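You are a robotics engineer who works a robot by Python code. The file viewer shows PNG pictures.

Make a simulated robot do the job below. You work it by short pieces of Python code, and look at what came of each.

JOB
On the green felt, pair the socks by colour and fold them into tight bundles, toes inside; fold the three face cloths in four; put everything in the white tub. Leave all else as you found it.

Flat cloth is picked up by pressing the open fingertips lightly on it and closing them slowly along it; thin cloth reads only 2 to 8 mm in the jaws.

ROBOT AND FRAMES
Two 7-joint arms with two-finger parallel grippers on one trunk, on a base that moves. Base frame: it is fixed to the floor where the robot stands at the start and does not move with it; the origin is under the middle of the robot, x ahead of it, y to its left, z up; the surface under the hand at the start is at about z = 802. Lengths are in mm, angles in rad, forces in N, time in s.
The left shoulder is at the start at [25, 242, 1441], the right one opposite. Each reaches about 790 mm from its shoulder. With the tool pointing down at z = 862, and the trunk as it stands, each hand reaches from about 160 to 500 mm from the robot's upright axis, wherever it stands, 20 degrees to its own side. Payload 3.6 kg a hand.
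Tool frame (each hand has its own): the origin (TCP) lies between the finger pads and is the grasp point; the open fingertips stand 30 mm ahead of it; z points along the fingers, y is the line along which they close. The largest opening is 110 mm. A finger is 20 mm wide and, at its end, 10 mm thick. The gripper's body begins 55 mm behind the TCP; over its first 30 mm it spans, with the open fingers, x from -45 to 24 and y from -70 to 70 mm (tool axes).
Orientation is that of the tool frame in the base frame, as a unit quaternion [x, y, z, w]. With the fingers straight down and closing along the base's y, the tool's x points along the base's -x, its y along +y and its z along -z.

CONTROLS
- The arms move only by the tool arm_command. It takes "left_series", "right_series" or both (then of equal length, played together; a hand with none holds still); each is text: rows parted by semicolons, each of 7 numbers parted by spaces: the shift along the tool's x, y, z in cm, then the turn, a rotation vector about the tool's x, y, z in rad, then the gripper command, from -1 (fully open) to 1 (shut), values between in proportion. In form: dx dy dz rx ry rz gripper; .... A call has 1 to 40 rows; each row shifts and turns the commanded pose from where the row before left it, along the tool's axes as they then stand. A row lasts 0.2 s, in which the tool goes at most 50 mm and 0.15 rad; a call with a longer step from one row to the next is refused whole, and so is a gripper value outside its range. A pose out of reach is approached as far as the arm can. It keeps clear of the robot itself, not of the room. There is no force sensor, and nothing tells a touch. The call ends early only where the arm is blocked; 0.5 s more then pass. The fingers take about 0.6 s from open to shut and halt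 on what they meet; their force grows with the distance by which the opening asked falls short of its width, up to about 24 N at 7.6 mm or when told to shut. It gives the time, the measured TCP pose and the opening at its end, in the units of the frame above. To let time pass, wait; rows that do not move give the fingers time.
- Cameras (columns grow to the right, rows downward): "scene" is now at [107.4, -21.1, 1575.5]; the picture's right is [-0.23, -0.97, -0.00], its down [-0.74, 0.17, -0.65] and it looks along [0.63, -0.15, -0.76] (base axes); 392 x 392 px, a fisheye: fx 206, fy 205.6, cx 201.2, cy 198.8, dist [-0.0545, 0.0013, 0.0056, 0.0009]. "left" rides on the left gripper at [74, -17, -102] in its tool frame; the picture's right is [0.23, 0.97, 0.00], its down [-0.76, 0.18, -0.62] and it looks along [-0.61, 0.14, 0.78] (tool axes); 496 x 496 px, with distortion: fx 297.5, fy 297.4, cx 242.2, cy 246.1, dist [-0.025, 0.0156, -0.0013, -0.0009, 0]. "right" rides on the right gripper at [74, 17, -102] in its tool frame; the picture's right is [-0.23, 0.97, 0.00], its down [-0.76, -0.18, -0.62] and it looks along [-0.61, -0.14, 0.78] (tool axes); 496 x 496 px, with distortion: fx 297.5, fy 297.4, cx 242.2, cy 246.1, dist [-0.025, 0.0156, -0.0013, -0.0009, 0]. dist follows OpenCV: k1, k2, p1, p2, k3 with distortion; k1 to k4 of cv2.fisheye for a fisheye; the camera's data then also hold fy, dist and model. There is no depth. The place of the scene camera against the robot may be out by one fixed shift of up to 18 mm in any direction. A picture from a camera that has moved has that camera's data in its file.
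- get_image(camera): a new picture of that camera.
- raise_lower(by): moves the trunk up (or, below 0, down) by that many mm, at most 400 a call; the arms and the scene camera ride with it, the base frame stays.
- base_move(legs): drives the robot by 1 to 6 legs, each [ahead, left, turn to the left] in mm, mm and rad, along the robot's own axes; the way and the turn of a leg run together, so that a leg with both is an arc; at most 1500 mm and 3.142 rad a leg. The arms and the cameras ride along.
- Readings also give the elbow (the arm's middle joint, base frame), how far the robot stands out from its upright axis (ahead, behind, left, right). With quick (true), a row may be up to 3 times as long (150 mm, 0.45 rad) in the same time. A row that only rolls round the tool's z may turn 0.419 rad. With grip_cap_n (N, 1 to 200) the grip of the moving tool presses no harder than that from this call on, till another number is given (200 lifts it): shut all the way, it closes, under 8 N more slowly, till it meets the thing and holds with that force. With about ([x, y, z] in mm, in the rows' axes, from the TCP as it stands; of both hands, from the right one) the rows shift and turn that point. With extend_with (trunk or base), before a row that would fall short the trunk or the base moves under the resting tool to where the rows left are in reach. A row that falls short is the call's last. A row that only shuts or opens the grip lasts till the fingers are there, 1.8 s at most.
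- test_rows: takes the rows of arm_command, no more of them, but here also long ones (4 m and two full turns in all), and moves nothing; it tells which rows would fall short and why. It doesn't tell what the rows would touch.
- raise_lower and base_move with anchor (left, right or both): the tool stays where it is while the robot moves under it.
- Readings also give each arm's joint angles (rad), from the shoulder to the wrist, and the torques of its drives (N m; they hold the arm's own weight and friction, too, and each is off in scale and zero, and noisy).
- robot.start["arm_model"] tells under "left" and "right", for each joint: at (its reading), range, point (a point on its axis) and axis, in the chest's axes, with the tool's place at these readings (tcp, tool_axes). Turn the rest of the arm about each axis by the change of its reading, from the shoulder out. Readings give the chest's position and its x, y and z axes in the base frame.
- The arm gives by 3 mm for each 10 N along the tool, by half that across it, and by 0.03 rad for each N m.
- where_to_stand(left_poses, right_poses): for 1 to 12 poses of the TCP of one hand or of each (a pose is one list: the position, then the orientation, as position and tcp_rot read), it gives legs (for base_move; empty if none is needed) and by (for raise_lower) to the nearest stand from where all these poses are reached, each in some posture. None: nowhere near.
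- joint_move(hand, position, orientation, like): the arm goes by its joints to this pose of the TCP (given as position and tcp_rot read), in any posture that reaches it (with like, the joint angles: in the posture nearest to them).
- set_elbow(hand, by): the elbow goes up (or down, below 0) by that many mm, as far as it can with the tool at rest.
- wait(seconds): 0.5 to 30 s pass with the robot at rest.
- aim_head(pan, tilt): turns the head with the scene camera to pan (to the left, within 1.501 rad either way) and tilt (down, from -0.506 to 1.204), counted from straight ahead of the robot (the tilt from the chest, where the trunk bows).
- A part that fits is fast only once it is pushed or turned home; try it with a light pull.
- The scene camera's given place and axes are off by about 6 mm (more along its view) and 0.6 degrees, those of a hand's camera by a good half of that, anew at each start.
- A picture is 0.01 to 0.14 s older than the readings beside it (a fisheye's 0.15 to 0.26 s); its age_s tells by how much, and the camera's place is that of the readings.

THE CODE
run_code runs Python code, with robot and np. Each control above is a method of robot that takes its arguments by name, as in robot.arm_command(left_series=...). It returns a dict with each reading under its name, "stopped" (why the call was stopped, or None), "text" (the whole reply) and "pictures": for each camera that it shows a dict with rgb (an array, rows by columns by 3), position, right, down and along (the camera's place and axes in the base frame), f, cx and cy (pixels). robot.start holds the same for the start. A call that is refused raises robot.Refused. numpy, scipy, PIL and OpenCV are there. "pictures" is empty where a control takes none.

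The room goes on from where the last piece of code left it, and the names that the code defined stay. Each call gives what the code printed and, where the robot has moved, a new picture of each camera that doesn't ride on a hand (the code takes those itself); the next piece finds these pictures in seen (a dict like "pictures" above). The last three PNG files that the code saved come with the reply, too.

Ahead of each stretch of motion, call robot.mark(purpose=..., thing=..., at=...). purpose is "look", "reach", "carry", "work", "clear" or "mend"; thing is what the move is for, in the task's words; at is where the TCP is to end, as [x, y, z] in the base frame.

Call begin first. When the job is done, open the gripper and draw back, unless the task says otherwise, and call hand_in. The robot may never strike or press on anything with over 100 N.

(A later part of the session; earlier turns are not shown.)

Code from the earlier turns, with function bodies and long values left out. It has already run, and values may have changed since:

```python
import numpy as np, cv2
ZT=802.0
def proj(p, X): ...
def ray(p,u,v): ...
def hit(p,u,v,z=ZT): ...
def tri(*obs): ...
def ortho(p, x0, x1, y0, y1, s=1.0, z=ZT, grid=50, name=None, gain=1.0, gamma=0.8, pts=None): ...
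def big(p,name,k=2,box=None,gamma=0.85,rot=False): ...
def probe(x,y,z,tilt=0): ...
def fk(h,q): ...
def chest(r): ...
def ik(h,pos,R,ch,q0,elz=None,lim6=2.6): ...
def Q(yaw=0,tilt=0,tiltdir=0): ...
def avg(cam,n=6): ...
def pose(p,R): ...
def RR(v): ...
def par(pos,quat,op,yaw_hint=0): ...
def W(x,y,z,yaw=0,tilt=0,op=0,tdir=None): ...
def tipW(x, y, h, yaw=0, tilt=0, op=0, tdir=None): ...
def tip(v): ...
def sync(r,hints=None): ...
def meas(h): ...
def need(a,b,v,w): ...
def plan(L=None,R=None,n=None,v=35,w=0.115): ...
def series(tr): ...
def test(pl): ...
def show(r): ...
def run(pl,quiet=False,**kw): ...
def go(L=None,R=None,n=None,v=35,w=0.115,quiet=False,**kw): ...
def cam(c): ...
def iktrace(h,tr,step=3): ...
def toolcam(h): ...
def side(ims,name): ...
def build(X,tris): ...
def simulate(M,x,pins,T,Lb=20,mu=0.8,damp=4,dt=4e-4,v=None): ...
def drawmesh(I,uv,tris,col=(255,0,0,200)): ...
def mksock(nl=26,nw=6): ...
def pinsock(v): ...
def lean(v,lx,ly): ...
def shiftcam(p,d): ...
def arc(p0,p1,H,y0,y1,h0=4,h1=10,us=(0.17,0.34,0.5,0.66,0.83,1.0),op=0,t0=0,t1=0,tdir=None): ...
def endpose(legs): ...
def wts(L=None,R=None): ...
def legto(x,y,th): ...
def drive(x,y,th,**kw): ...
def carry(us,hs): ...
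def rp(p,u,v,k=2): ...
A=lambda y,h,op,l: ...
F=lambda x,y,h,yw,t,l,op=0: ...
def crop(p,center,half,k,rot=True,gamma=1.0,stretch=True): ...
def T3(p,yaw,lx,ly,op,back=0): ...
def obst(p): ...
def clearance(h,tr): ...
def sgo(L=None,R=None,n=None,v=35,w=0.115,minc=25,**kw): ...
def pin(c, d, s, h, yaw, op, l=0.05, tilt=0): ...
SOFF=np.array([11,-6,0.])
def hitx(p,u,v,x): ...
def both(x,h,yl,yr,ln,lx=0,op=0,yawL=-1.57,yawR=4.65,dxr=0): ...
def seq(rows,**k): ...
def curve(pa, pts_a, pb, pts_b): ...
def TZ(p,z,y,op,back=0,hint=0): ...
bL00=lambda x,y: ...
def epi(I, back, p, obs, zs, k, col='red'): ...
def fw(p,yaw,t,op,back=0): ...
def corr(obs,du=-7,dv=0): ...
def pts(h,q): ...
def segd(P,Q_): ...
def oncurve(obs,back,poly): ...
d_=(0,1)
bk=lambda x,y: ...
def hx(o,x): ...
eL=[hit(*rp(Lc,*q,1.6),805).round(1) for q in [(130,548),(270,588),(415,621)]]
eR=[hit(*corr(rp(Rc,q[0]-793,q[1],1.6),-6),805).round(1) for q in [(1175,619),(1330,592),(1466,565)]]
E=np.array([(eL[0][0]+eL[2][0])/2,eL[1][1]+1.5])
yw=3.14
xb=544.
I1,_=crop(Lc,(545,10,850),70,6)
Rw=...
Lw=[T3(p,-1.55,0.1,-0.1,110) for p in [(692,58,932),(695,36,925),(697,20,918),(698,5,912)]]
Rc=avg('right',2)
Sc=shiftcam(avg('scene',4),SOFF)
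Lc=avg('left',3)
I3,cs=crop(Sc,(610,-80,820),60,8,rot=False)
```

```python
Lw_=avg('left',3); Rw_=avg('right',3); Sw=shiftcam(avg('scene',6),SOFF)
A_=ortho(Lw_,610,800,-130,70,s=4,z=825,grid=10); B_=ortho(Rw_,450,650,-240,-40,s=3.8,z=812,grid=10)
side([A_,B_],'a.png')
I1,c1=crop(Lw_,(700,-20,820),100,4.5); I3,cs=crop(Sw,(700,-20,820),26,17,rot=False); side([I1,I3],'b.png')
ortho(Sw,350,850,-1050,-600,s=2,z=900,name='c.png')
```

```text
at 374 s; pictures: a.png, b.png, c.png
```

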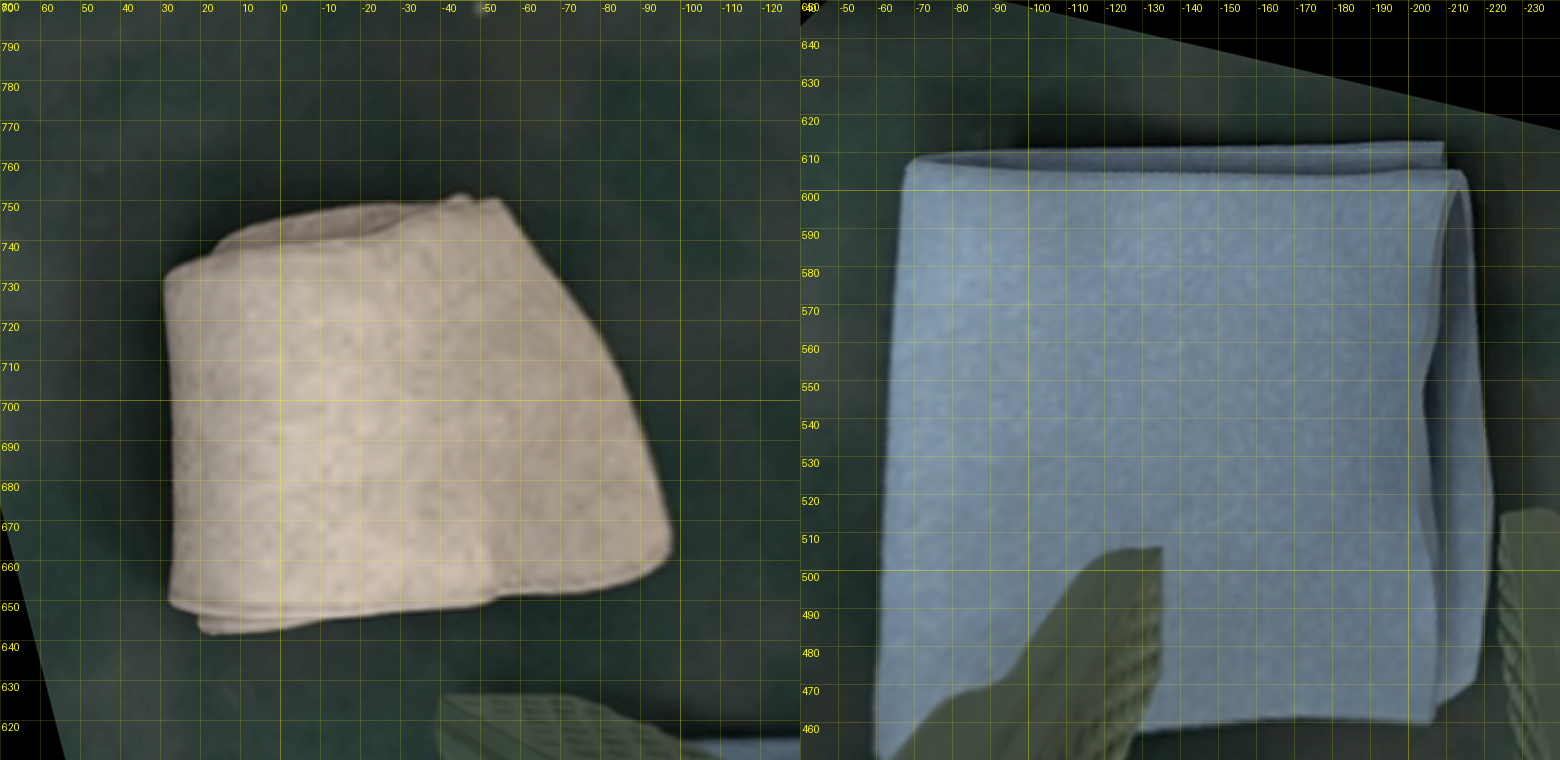

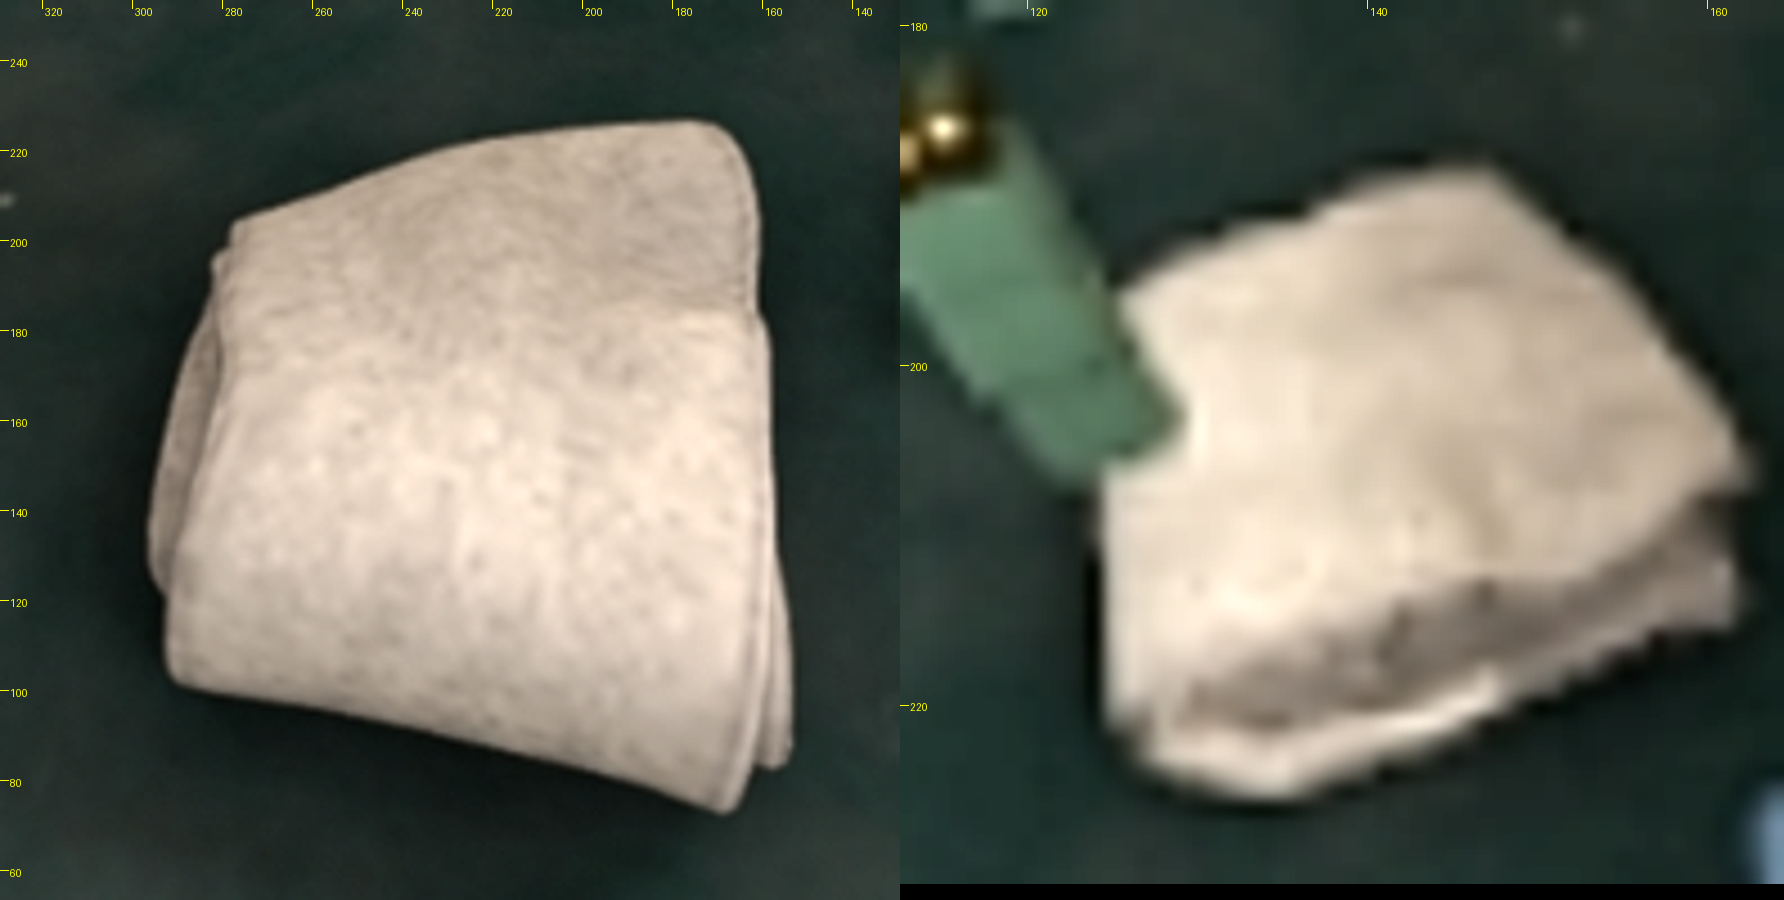

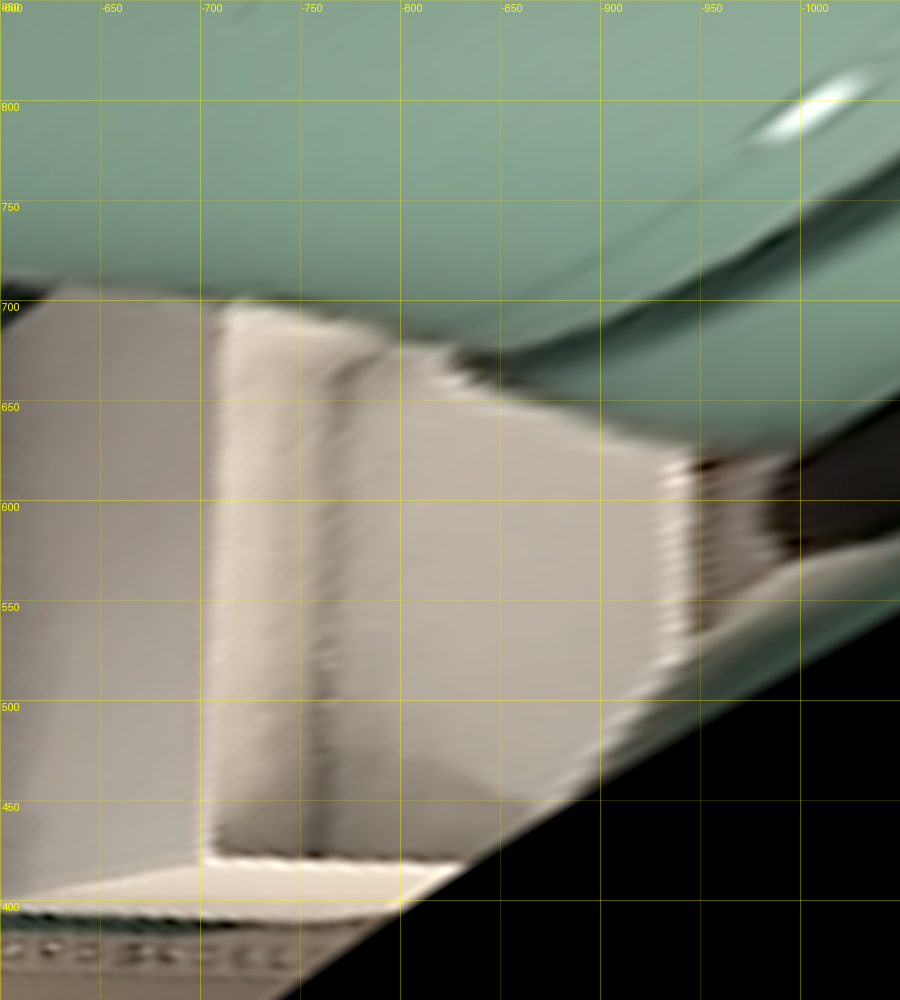

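```python
Wc=np.array([698.5,-26.]); ywW=-1.44
robot.mark(purpose='reach',thing='white sock bundle',at=[698,-26,834])
Lw=[tipW(Wc[0],Wc[1],48,ywW,0,110),tipW(Wc[0],Wc[1],2,ywW,0,110)]
r=sgo(L=Lw,v=[22,13])
Lc=avg('left',2); big(Lc,'a.png',1.6,rot=True)
r=sgo(L=[tipW(Wc[0],Wc[1],2.5,ywW,0,68)],n=[1])
Lc=avg('left',2); Sc=shiftcam(avg('scene',4),SOFF); Rc=avg('right',2)
I3,cs=crop(Sc,(700,-20,820),26,15,rot=False); side([big(Lc,None,1.6,rot=True),I3],'b.png')
```

```text
8 rows: every row is in reach
left arm clearance (119, 8, array([ 699.,  -26., 1024.]))
left meas [697.3  -27.8  833.4   -1.45  -0.     0.   110.  ] err [-1.2  -1.8  -0.6  -0.01 -0.    0.  ] q [1.592, 0.18, -1.667, 1.1, 1.974, -1.658, 0.019] el [510.6, 189.0, 1078.8]
right meas [ 542.8  -208.5   920.4     3.14    0.      0.2    49.8 ] err [-1.2  -2.54  1.   -0.    0.   -0.  ] q [1.873, 0.735, -1.803, 2.058, -1.922, 1.422, 0.866] el [435.0, -513.6, 1158.2]
['clock: 375.6', "left joints allow a turn about the tool's z of: [2.967, -3.316]"] stopped None
2 rows: every row is in reach
left arm clearance (119, 0, array([ 699.,  -26., 1024.]))
left meas [697.2  -27.   834.1   -1.43   0.     0.    66.5 ] err [-1.3  -1.   -0.4   0.01  0.    0.  ] q [1.593, 0.182, -1.667, 1.107, 1.969, -1.653, 0.03] el [511.5, 186.4, 1080.8]
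right meas [ 542.8  -208.5   920.4     3.14    0.      0.2    49.8 ] err [-1.2  -2.54  1.   -0.    0.   -0.  ] q [1.873, 0.735, -1.803, 2.058, -1.922, 1.422, 0.866] el [436.9, -513.0, 1159.0]
['clock: 376.8', "left joints allow a turn about the tool's z of: [2.967, -3.316]"] stopped None
at 377 s; pictures: scene, a.png, b.png
```

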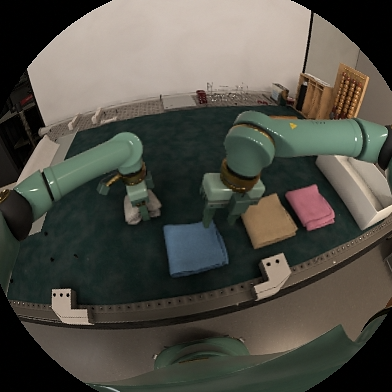

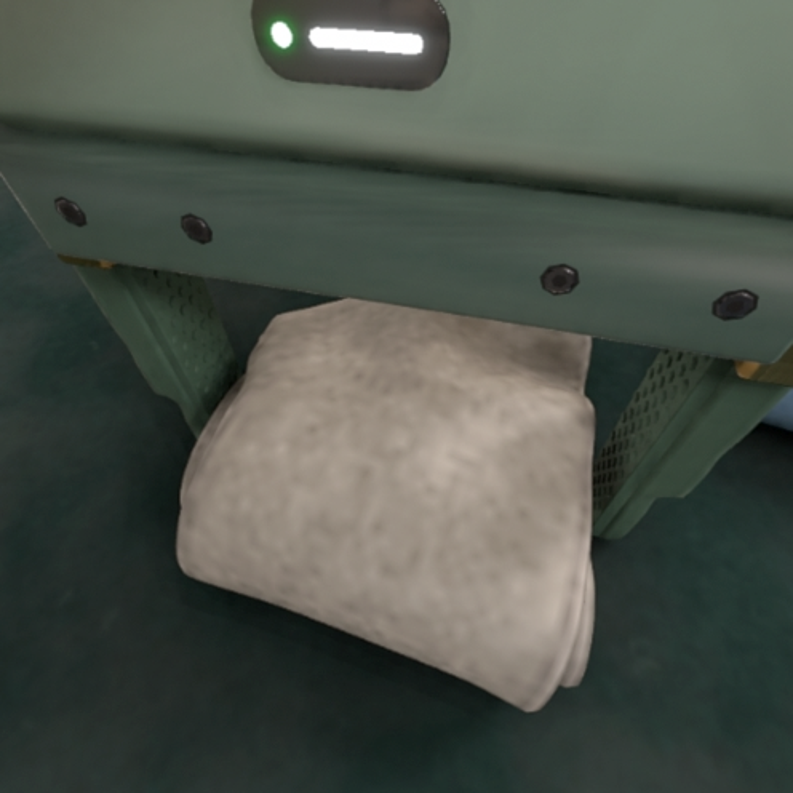

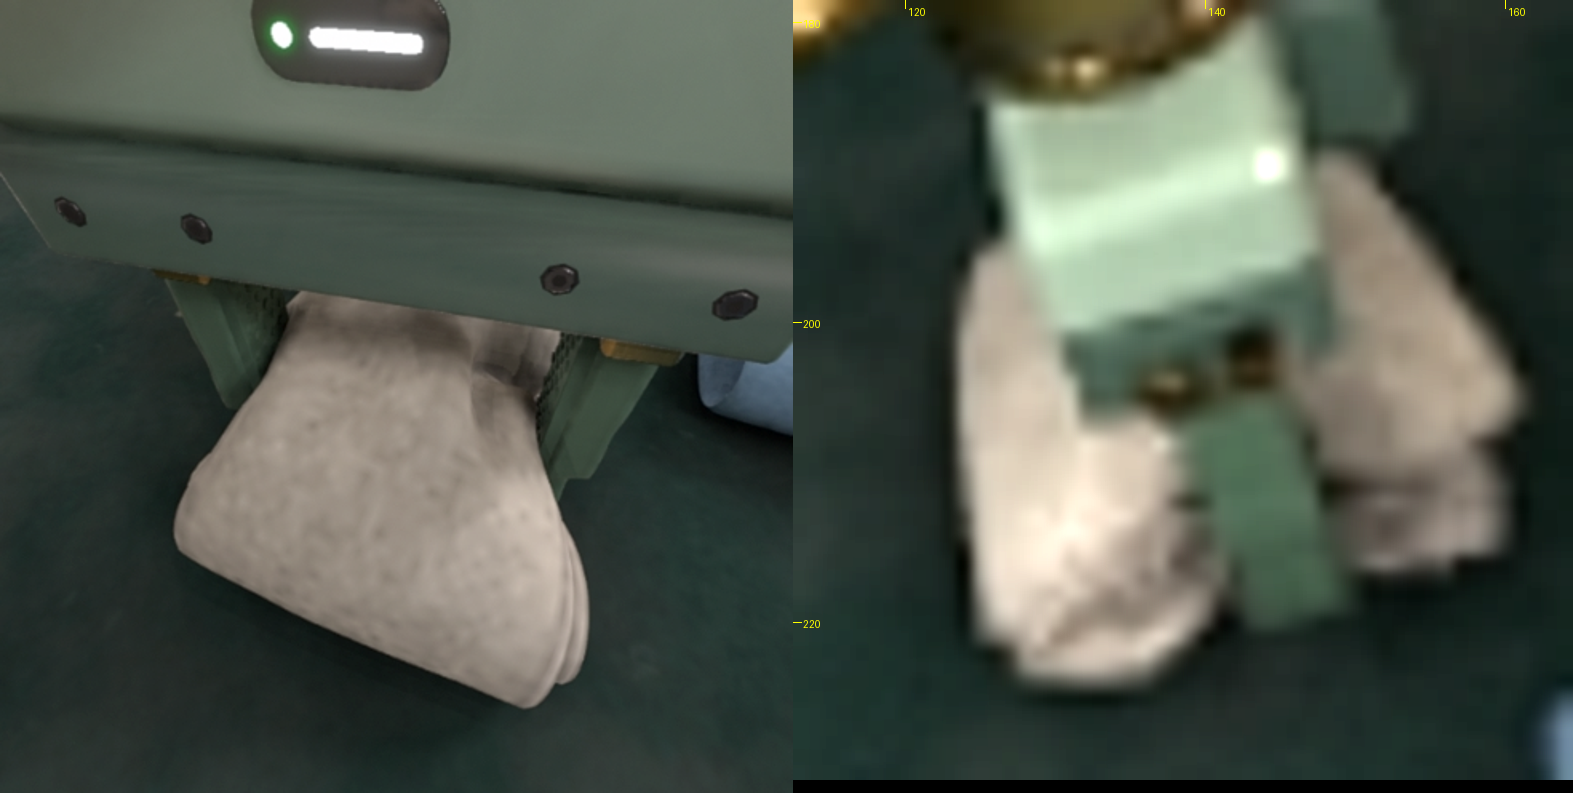

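```python
robot.mark(purpose='carry',thing='white sock bundle',at=[690,45,950])
Lw=[tipW(Wc[0],Wc[1],4,ywW,0,56),tipW(Wc[0],Wc[1]+2,45,ywW,0,56)]
r=sgo(L=Lw,v=14,n=[2,3])
Lc=avg('left',2); Sc=shiftcam(avg('scene',4),SOFF)
I3,cs=crop(Sc,(700,-20,850),30,13,rot=False); side([big(Lc,None,1.6,rot=True),I3],'b.png')
```

```text
5 rows: every row is in reach
left arm clearance (119, 0, array([ 699.,  -26., 1024.]))
left meas [697.5  -27.   875.9   -1.44   0.     0.    55.5 ] err [-1.  -3.  -1.1  0.   0.   0. ] q [1.677, 0.204, -1.672, 1.159, 2.061, -1.714, 0.073] el [513.9, 197.6, 1107.6]
right meas [ 542.8  -208.5   920.2     3.14    0.      0.2    49.8 ] err [-1.2  -2.54  0.8  -0.    0.   -0.  ] q [1.871, 0.733, -1.805, 2.056, -1.923, 1.421, 0.866] el [436.9, -513.0, 1159.0]
['clock: 378.9', "left joints allow a turn about the tool's z of: [3.142, -3.316]"] stopped None
at 379 s; pictures: scene, b.png
```

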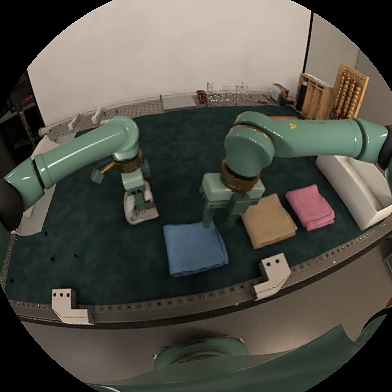

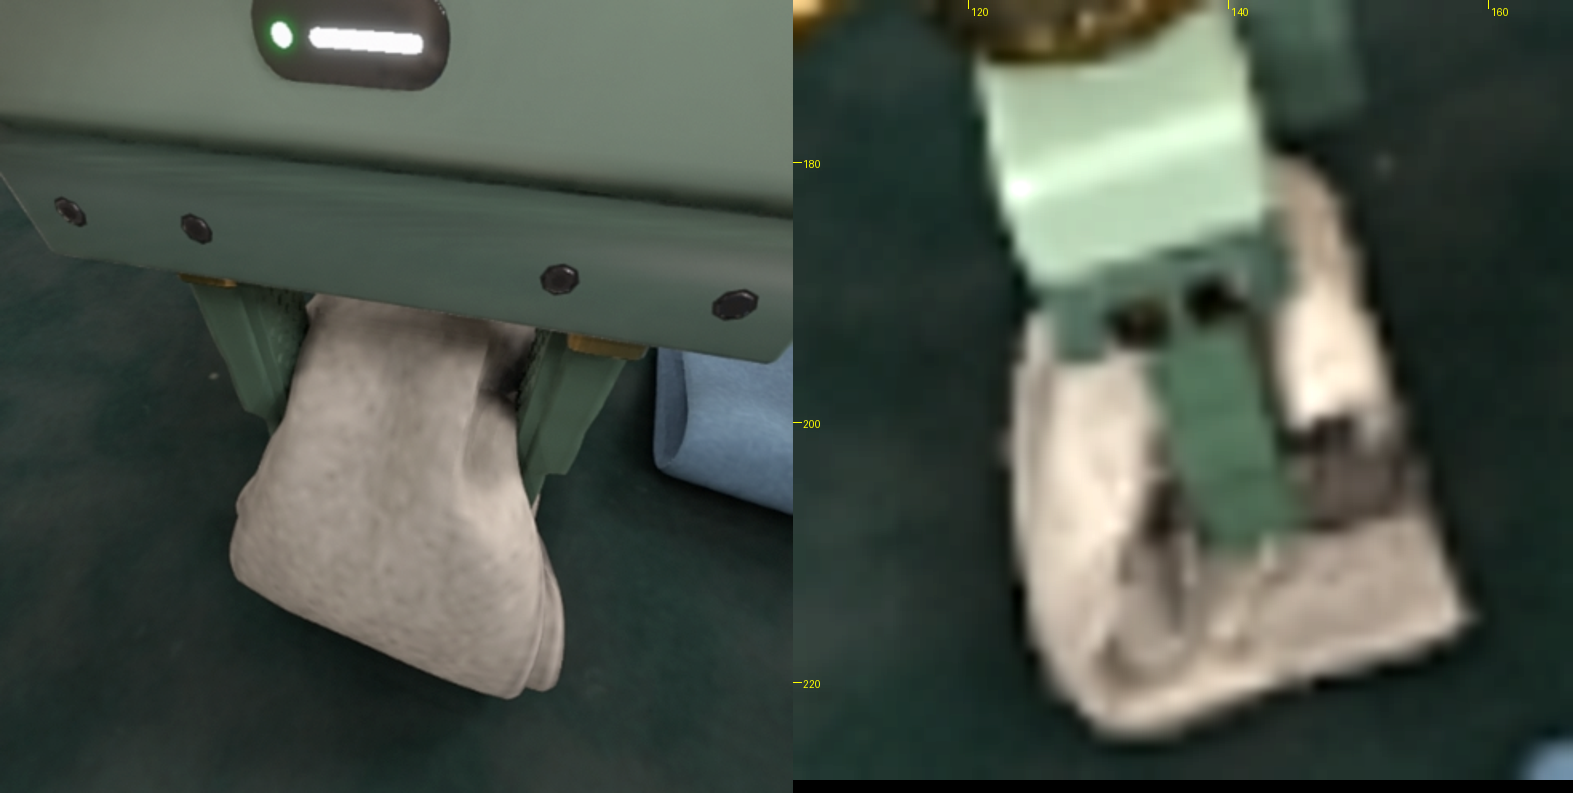

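```python
robot.mark(purpose='mend',thing='white sock bundle (bottom flap not caught)',at=[698,-26,831])
Lw=[tipW(Wc[0],Wc[1]+1,12,ywW,0,56),tipW(Wc[0],Wc[1]+1,9,ywW,0,110)]
r=sgo(L=Lw,v=14,n=[3,3])
Lc=avg('left',2); Sc=shiftcam(avg('scene',4),SOFF)
I3,cs=crop(Sc,(700,-20,830),30,13,rot=False); side([big(Lc,None,1.6,rot=True),I3],'b.png')
```

```text
6 rows: every row is in reach
left arm clearance (126, 5, array([ 699.,  -25., 1031.]))
left meas [698.7  -26.6  839.7   -1.44  -0.     0.   109.8 ] err [ 0.2 -1.6 -1.3  0.  -0.   0. ] q [1.609, 0.183, -1.676, 1.105, 1.993, -1.66, 0.028] el [512.7, 188.1, 1089.6]
right meas [ 542.8  -208.6   920.3     3.14    0.      0.2    49.8 ] err [-1.2  -2.64  0.9  -0.    0.   -0.  ] q [1.871, 0.733, -1.805, 2.056, -1.923, 1.421, 0.866] el [436.9, -513.0, 1159.0]
['clock: 380.3', "left joints allow a turn about the tool's z of: [3.142, -3.316]"] stopped None
at 381 s; pictures: scene, b.png
```

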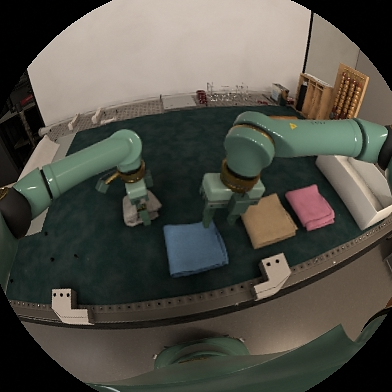

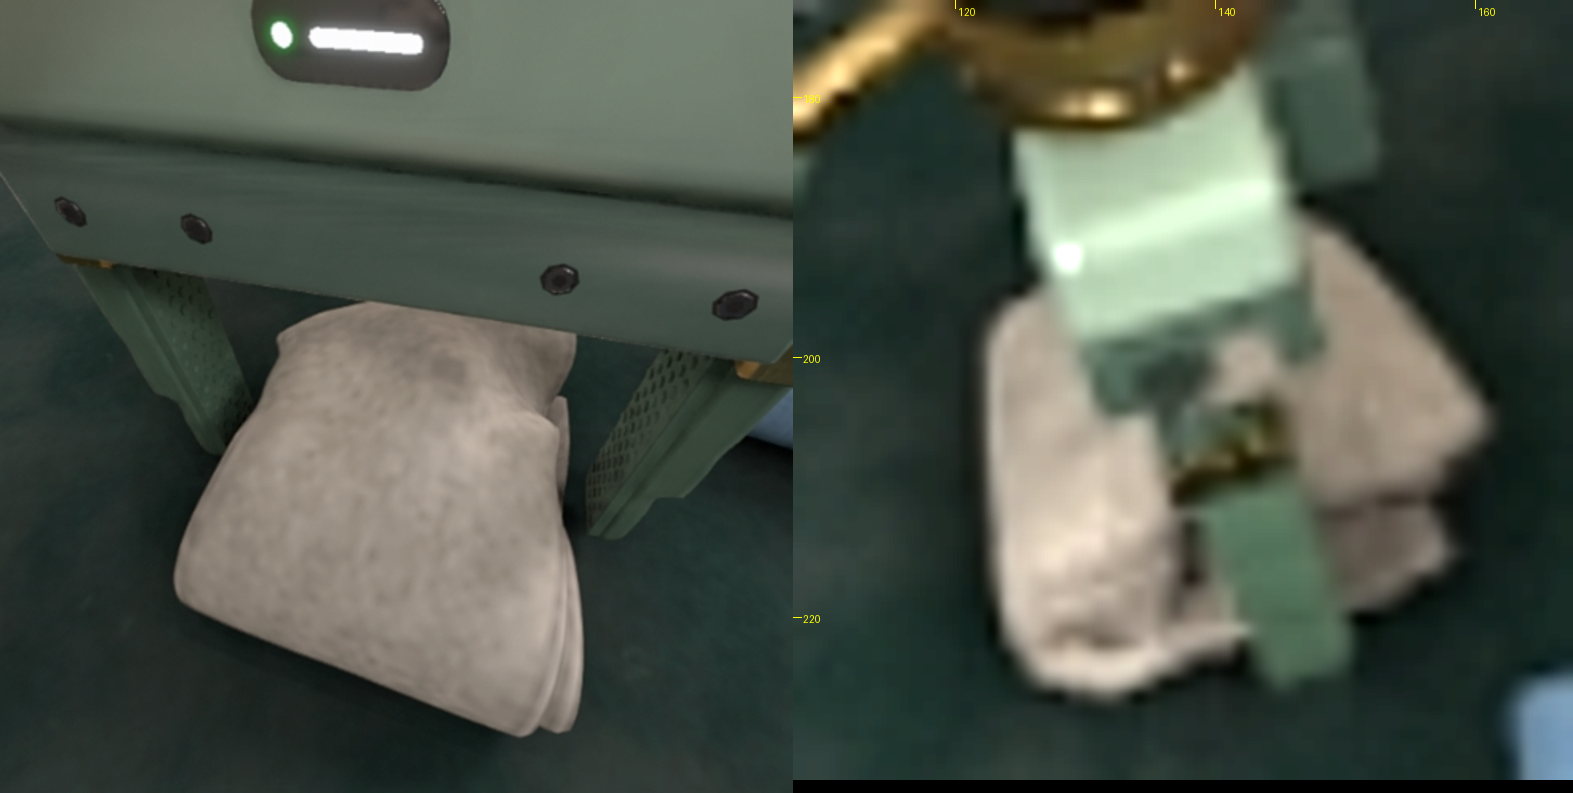

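```python
Lw=[tipW(Wc[0]+1,Wc[1],-2,ywW,0,110),tipW(Wc[0]+1,Wc[1]-3,-2.5,ywW,0,80),tipW(Wc[0]+1,Wc[1],-1.5,ywW,0,46)]
r=sgo(L=Lw,v=10,n=[2,2,2])
r=sgo(L=[tipW(Wc[0]+1,Wc[1]+3,42,ywW,0,46)],v=14)
Lc=avg('left',2); Sc=shiftcam(avg('scene',4),SOFF)
I3,cs=crop(Sc,(700,-20,850),30,13,rot=False); side([big(Lc,None,1.6,rot=True),I3],'b.png')
```

```text
6 rows: every row is in reach
left arm clearance (115, 5, array([ 700.,  -28., 1020.]))
left meas [698.5  -28.9  830.8   -1.44   0.     0.    44.7 ] err [-1.  -2.9  0.3 -0.   0.   0. ] q [1.59, 0.169, -1.672, 1.08, 1.974, -1.646, 0.009] el [512.2, 184.7, 1082.3]
right meas [ 542.3  -208.7   920.6     3.14    0.      0.2    49.8 ] err [-1.7  -2.74  1.2  -0.    0.   -0.  ] q [1.871, 0.733, -1.805, 2.056, -1.923, 1.421, 0.866] el [436.9, -513.0, 1159.0]
['clock: 383.1', "left joints allow a turn about the tool's z of: [2.967, -3.316]"] stopped None
4 rows: every row is in reach
left arm clearance (116, 0, array([ 700.,  -26., 1021.]))
left meas [698.1  -25.9  872.9   -1.44   0.     0.    46.5 ] err [-1.4 -2.9 -1.1 -0.   0.   0. ] q [1.663, 0.204, -1.656, 1.152, 2.047, -1.726, 0.07] el [514.0, 195.3, 1106.8]
right meas [ 542.8  -208.5   920.4     3.14    0.      0.2    49.8 ] err [-1.2  -2.54  1.   -0.    0.   -0.  ] q [1.871, 0.733, -1.805, 2.056, -1.923, 1.421, 0.866] el [436.9, -513.0, 1159.0]
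['clock: 385.0', "left joints allow a turn about the tool's z of: [3.142, -3.316]"] stopped None
at 385 s; pictures: scene, b.png
```

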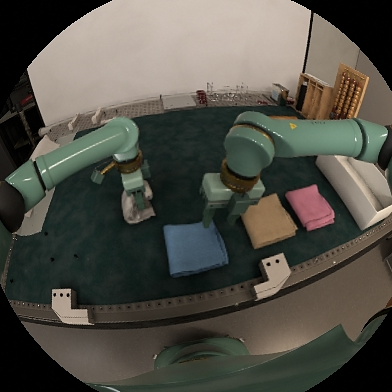

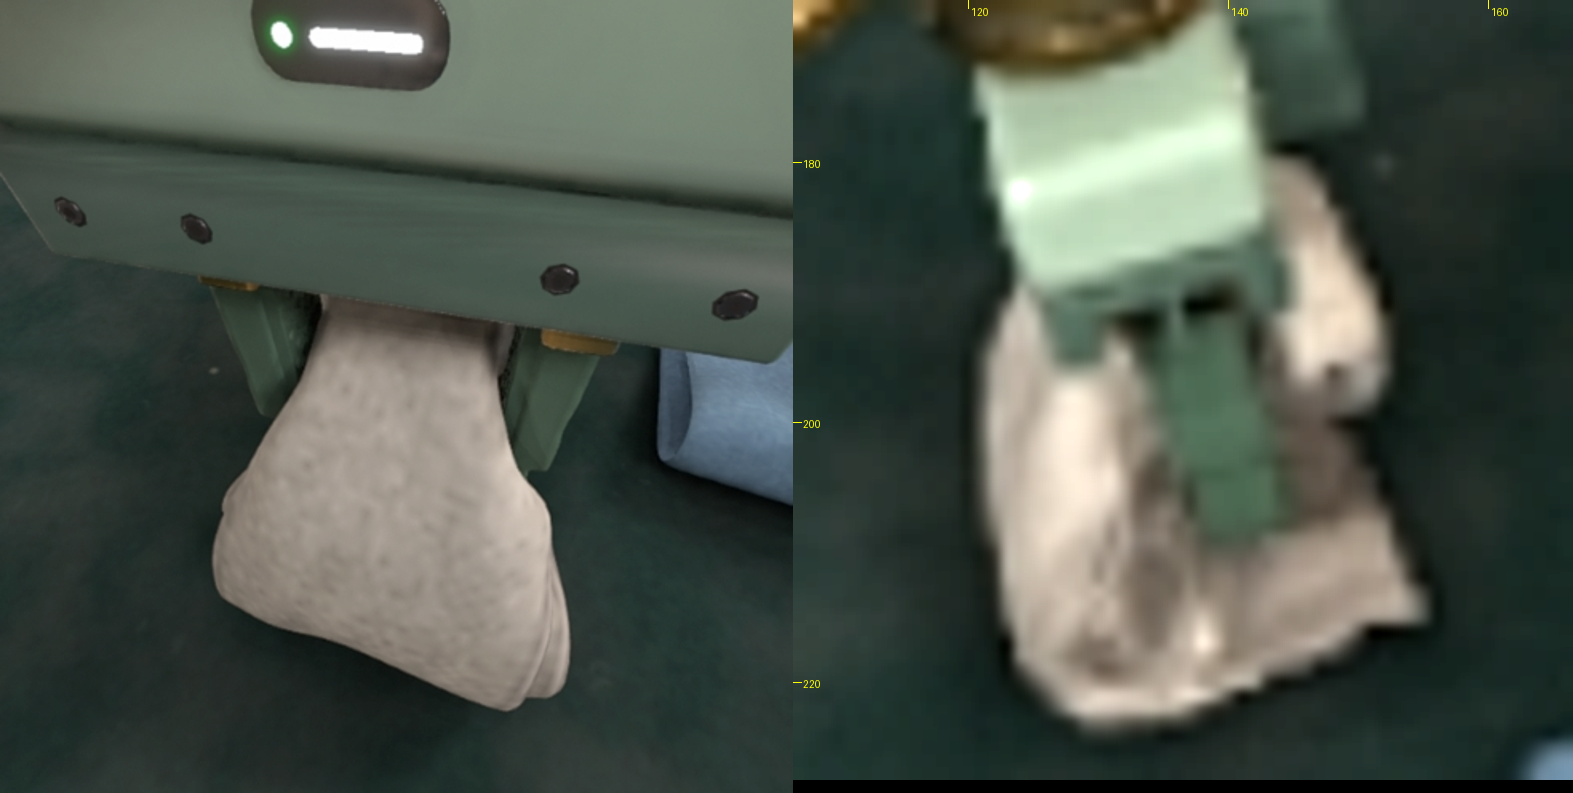

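```python
Lw=[tipW(Wc[0]+1,Wc[1]+2,12,ywW,0,46),tipW(Wc[0]+1,Wc[1]+1,8,ywW,0,110),tipW(Wc[0]+1,Wc[1]+1,-2.5,ywW,0,110)]
r=sgo(L=Lw,v=14,n=[3,3,2])
Lc=avg('left',2); Sc=shiftcam(avg('scene',3),SOFF)
I3,cs=crop(Sc,(700,-20,830),30,13,rot=False); side([big(Lc,None,1.6,rot=True),I3],'a.png')
Lw=[tipW(Wc[0]+1,Wc[1]-3,-3,ywW,0,70),tipW(Wc[0]+1,Wc[1]+1,-2.5,ywW,0,30),tipW(Wc[0]+1,Wc[1]-1,-2,ywW,0,0)]
r=sgo(L=Lw,v=10,n=[2,2,1],grip_cap_n=14)
Lc=avg('left',2); Sc=shiftcam(avg('scene',4),SOFF)
I3,cs=crop(Sc,(700,-20,830),30,13,rot=False); side([big(Lc,None,1.6,rot=True),I3],'b.png')
```

```text
8 rows: every row is in reach
left arm clearance (115, 8, array([ 700.,  -25., 1020.]))
left meas [699.8  -26.5  832.2   -1.44  -0.     0.   109.7 ] err [ 0.3 -1.5  2.7  0.  -0.   0. ] q [1.581, 0.173, -1.658, 1.077, 1.967, -1.658, 0.009] el [513.5, 185.4, 1077.8]
right meas [ 542.5  -208.4   920.6     3.14    0.      0.2    49.8 ] err [-1.5  -2.44  1.2  -0.    0.   -0.  ] q [1.871, 0.733, -1.805, 2.056, -1.923, 1.421, 0.866] el [436.9, -513.0, 1159.0]
['clock: 387.2', "left joints allow a turn about the tool's z of: [2.967, -3.316]"] stopped None
5 rows: every row is in reach
left arm clearance (114, 1, array([ 700.,  -28., 1019.]))
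left meas [698.9  -29.4  832.8   -1.44   0.     0.    62.2 ] err [-0.6 -2.4  2.8  0.   0.   0. ] q [1.581, 0.171, -1.656, 1.082, 1.963, -1.656, 0.017] el [513.5, 185.4, 1077.8]
right meas [ 542.3  -208.5   920.6     3.14    0.      0.2    49.8 ] err [-1.7  -2.54  1.2  -0.    0.   -0.  ] q [1.871, 0.733, -1.805, 2.056, -1.923, 1.421, 0.866] el [436.9, -513.0, 1159.0]
['clock: 388.9', "left joints allow a turn about the tool's z of: [2.967, -3.316]"] stopped None
at 390 s; pictures: scene, a.png, b.png
```

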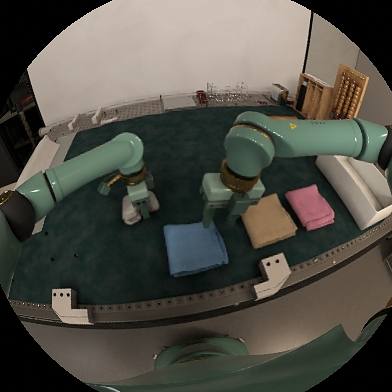

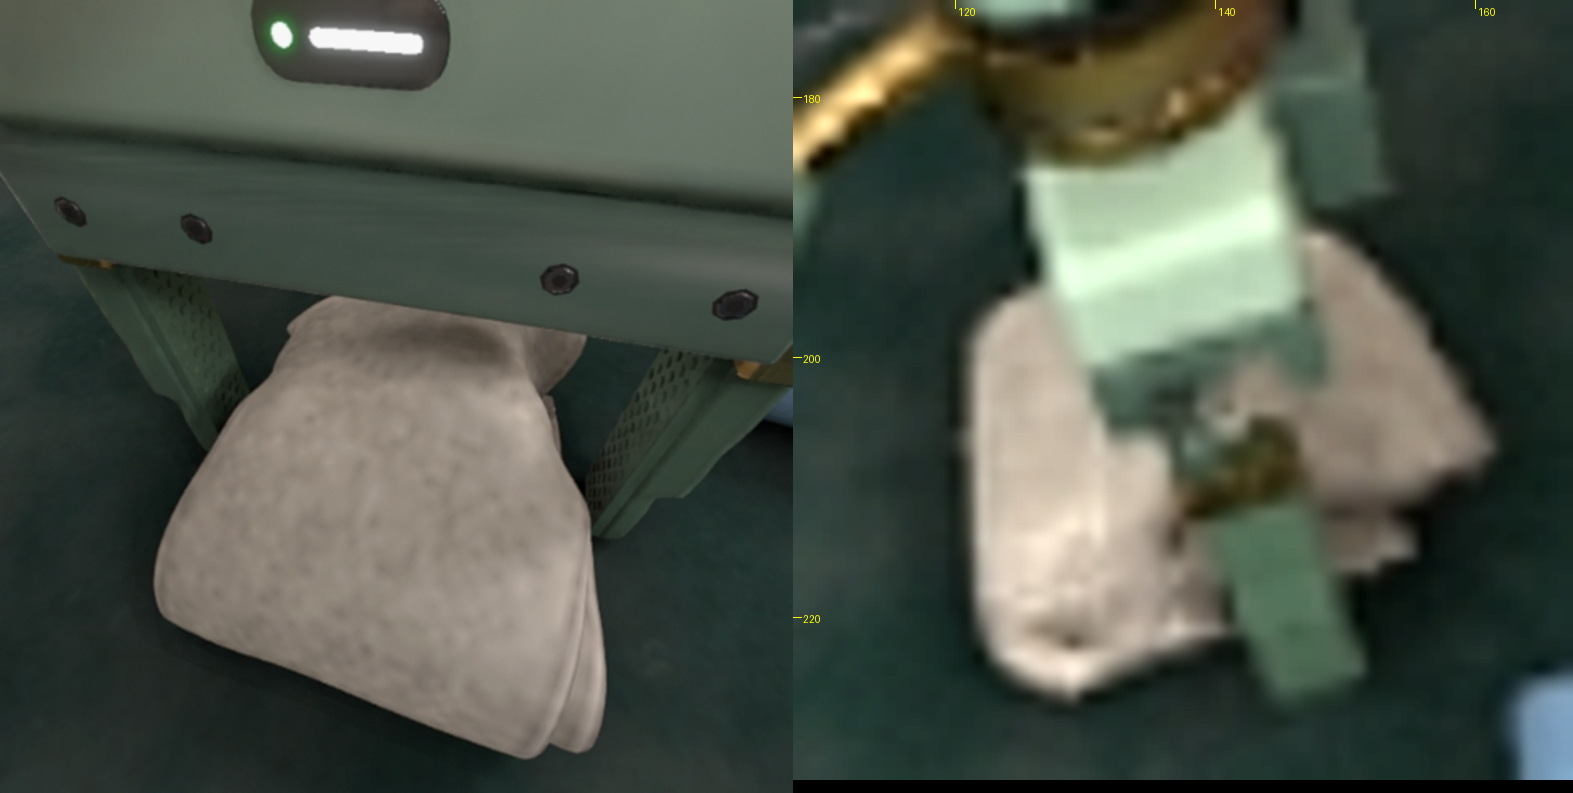

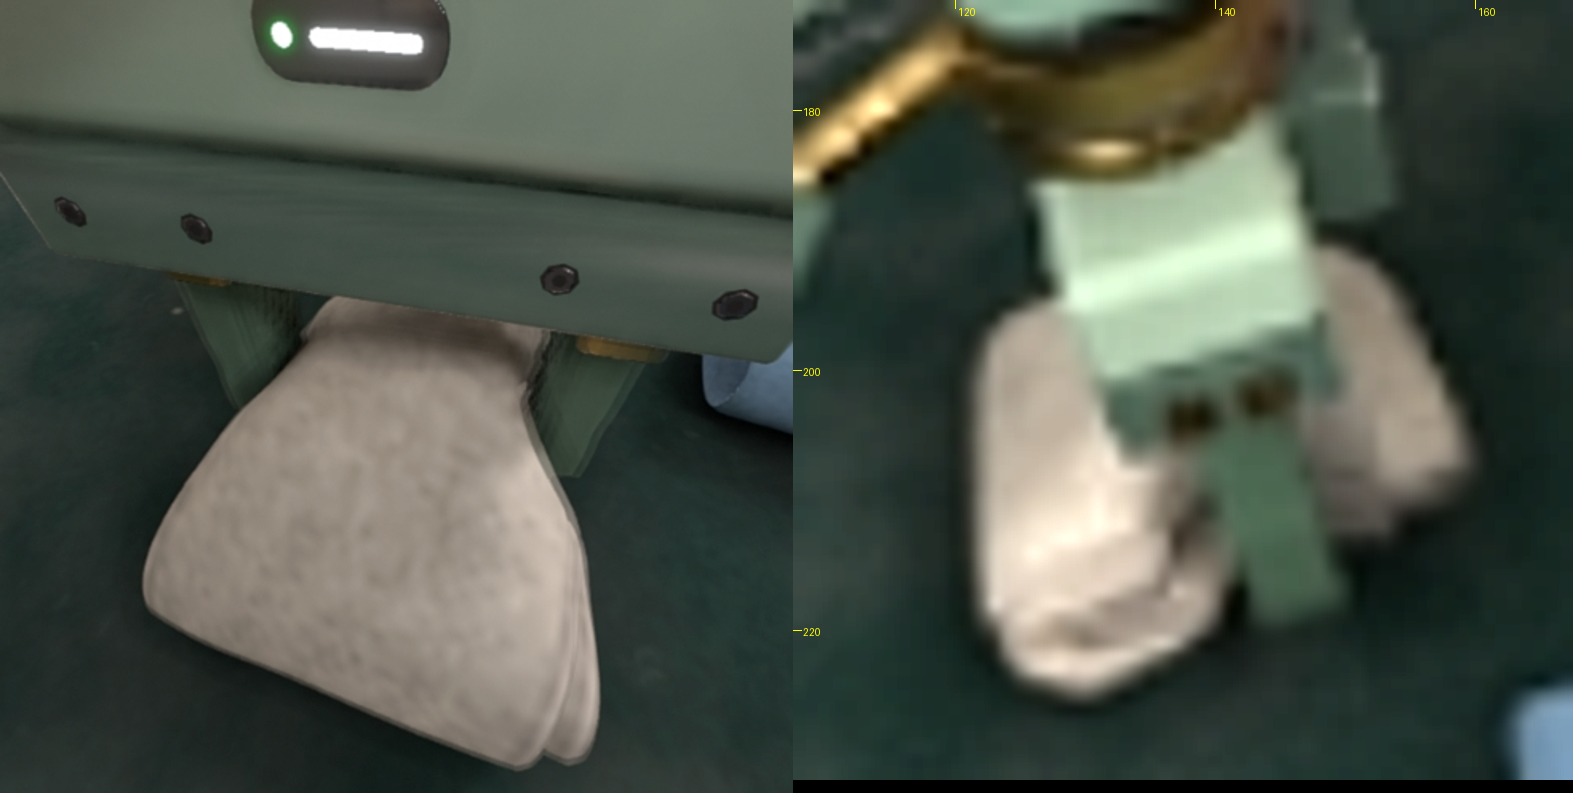

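```python
r=robot.get_image(camera='left'); print({k:v for k,v in r.items() if k not in('pictures','text')}.keys()); print(r.get('left_opening'))
Lc=avg('left',2); Sc=shiftcam(avg('scene',4),SOFF)
I3,cs=crop(Sc,(700,-20,830),30,13,rot=False); side([big(Lc,None,1.6,rot=True),I3],'b.png')
```

```text
dict_keys(['stopped', 'taken'])
None
at 391 s; pictures: b.png
```

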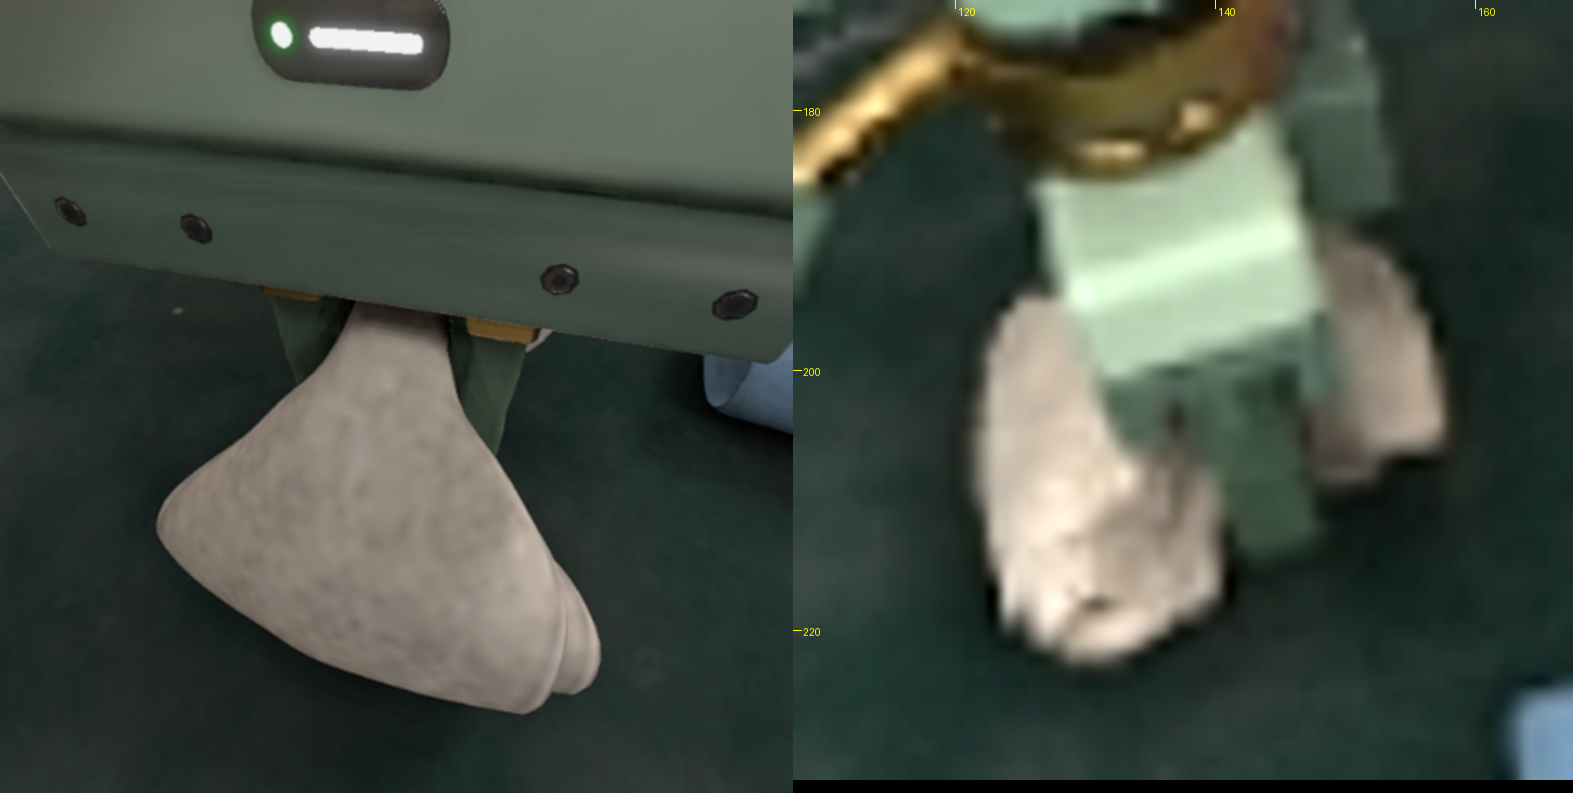

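```python
robot.mark(purpose='carry',thing='white sock bundle',at=[680,50,985])
Eb=np.array([541.,-60.])
Lw=[tipW(Wc[0]+1,Wc[1]+3,45,ywW,0,0),tipW(692,15,110,-1.5,0,0),tipW(680,50,150,-1.57,0,0)]
Rw=[T3((544,-180,ZT+88),3.14,0,0.15,50),T3((542,-125,ZT+78),3.14,0,0,48),pin(Eb,d_,17,45,3.14,48,l=0.15)]
r=sgo(L=Lw,R=Rw,v=[15,24,24])
Lc=avg('left',2); Sc=shiftcam(avg('scene',4),SOFF); Rc=avg('right',3)
I3,cs=crop(Sc,(680,50,950),35,11,rot=False); side([big(Lc,None,1.6,rot=True),I3],'b.png')
side([big(Rc,None,1.6,rot=True),ortho(Rc,450,650,-200,0,s=4,z=812,grid=10)],'a.png')
```

```text
11 rows: every row is in reach
left arm clearance (115, 0, array([ 700.,  -27., 1020.]))
right arm clearance (160, 11, array([ 541.,  -44., 1065.]))
left meas [679.8   47.4  982.5   -1.57   0.     0.    17.9 ] err [-0.2 -2.6  0.5  0.   0.   0. ] q [1.874, 0.464, -1.621, 1.438, 2.286, -1.927, 0.054] el [497.3, 275.1, 1163.2]
right meas [540.4  -71.5  877.8    3.14  -0.    -0.15  48.4 ] err [-0.6   1.02  1.14 -0.   -0.    0.  ] q [1.864, 0.066, -1.904, 1.67, -2.0, 1.655, 1.054] el [502.2, -316.8, 1160.1]
['clock: 393.5', "left joints allow a turn about the tool's z of: [3.491, -3.491]", "right joints allow a turn about the tool's z of: [2.443, -4.014]"] stopped None
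at 394 s; pictures: scene, b.png, a.png
```

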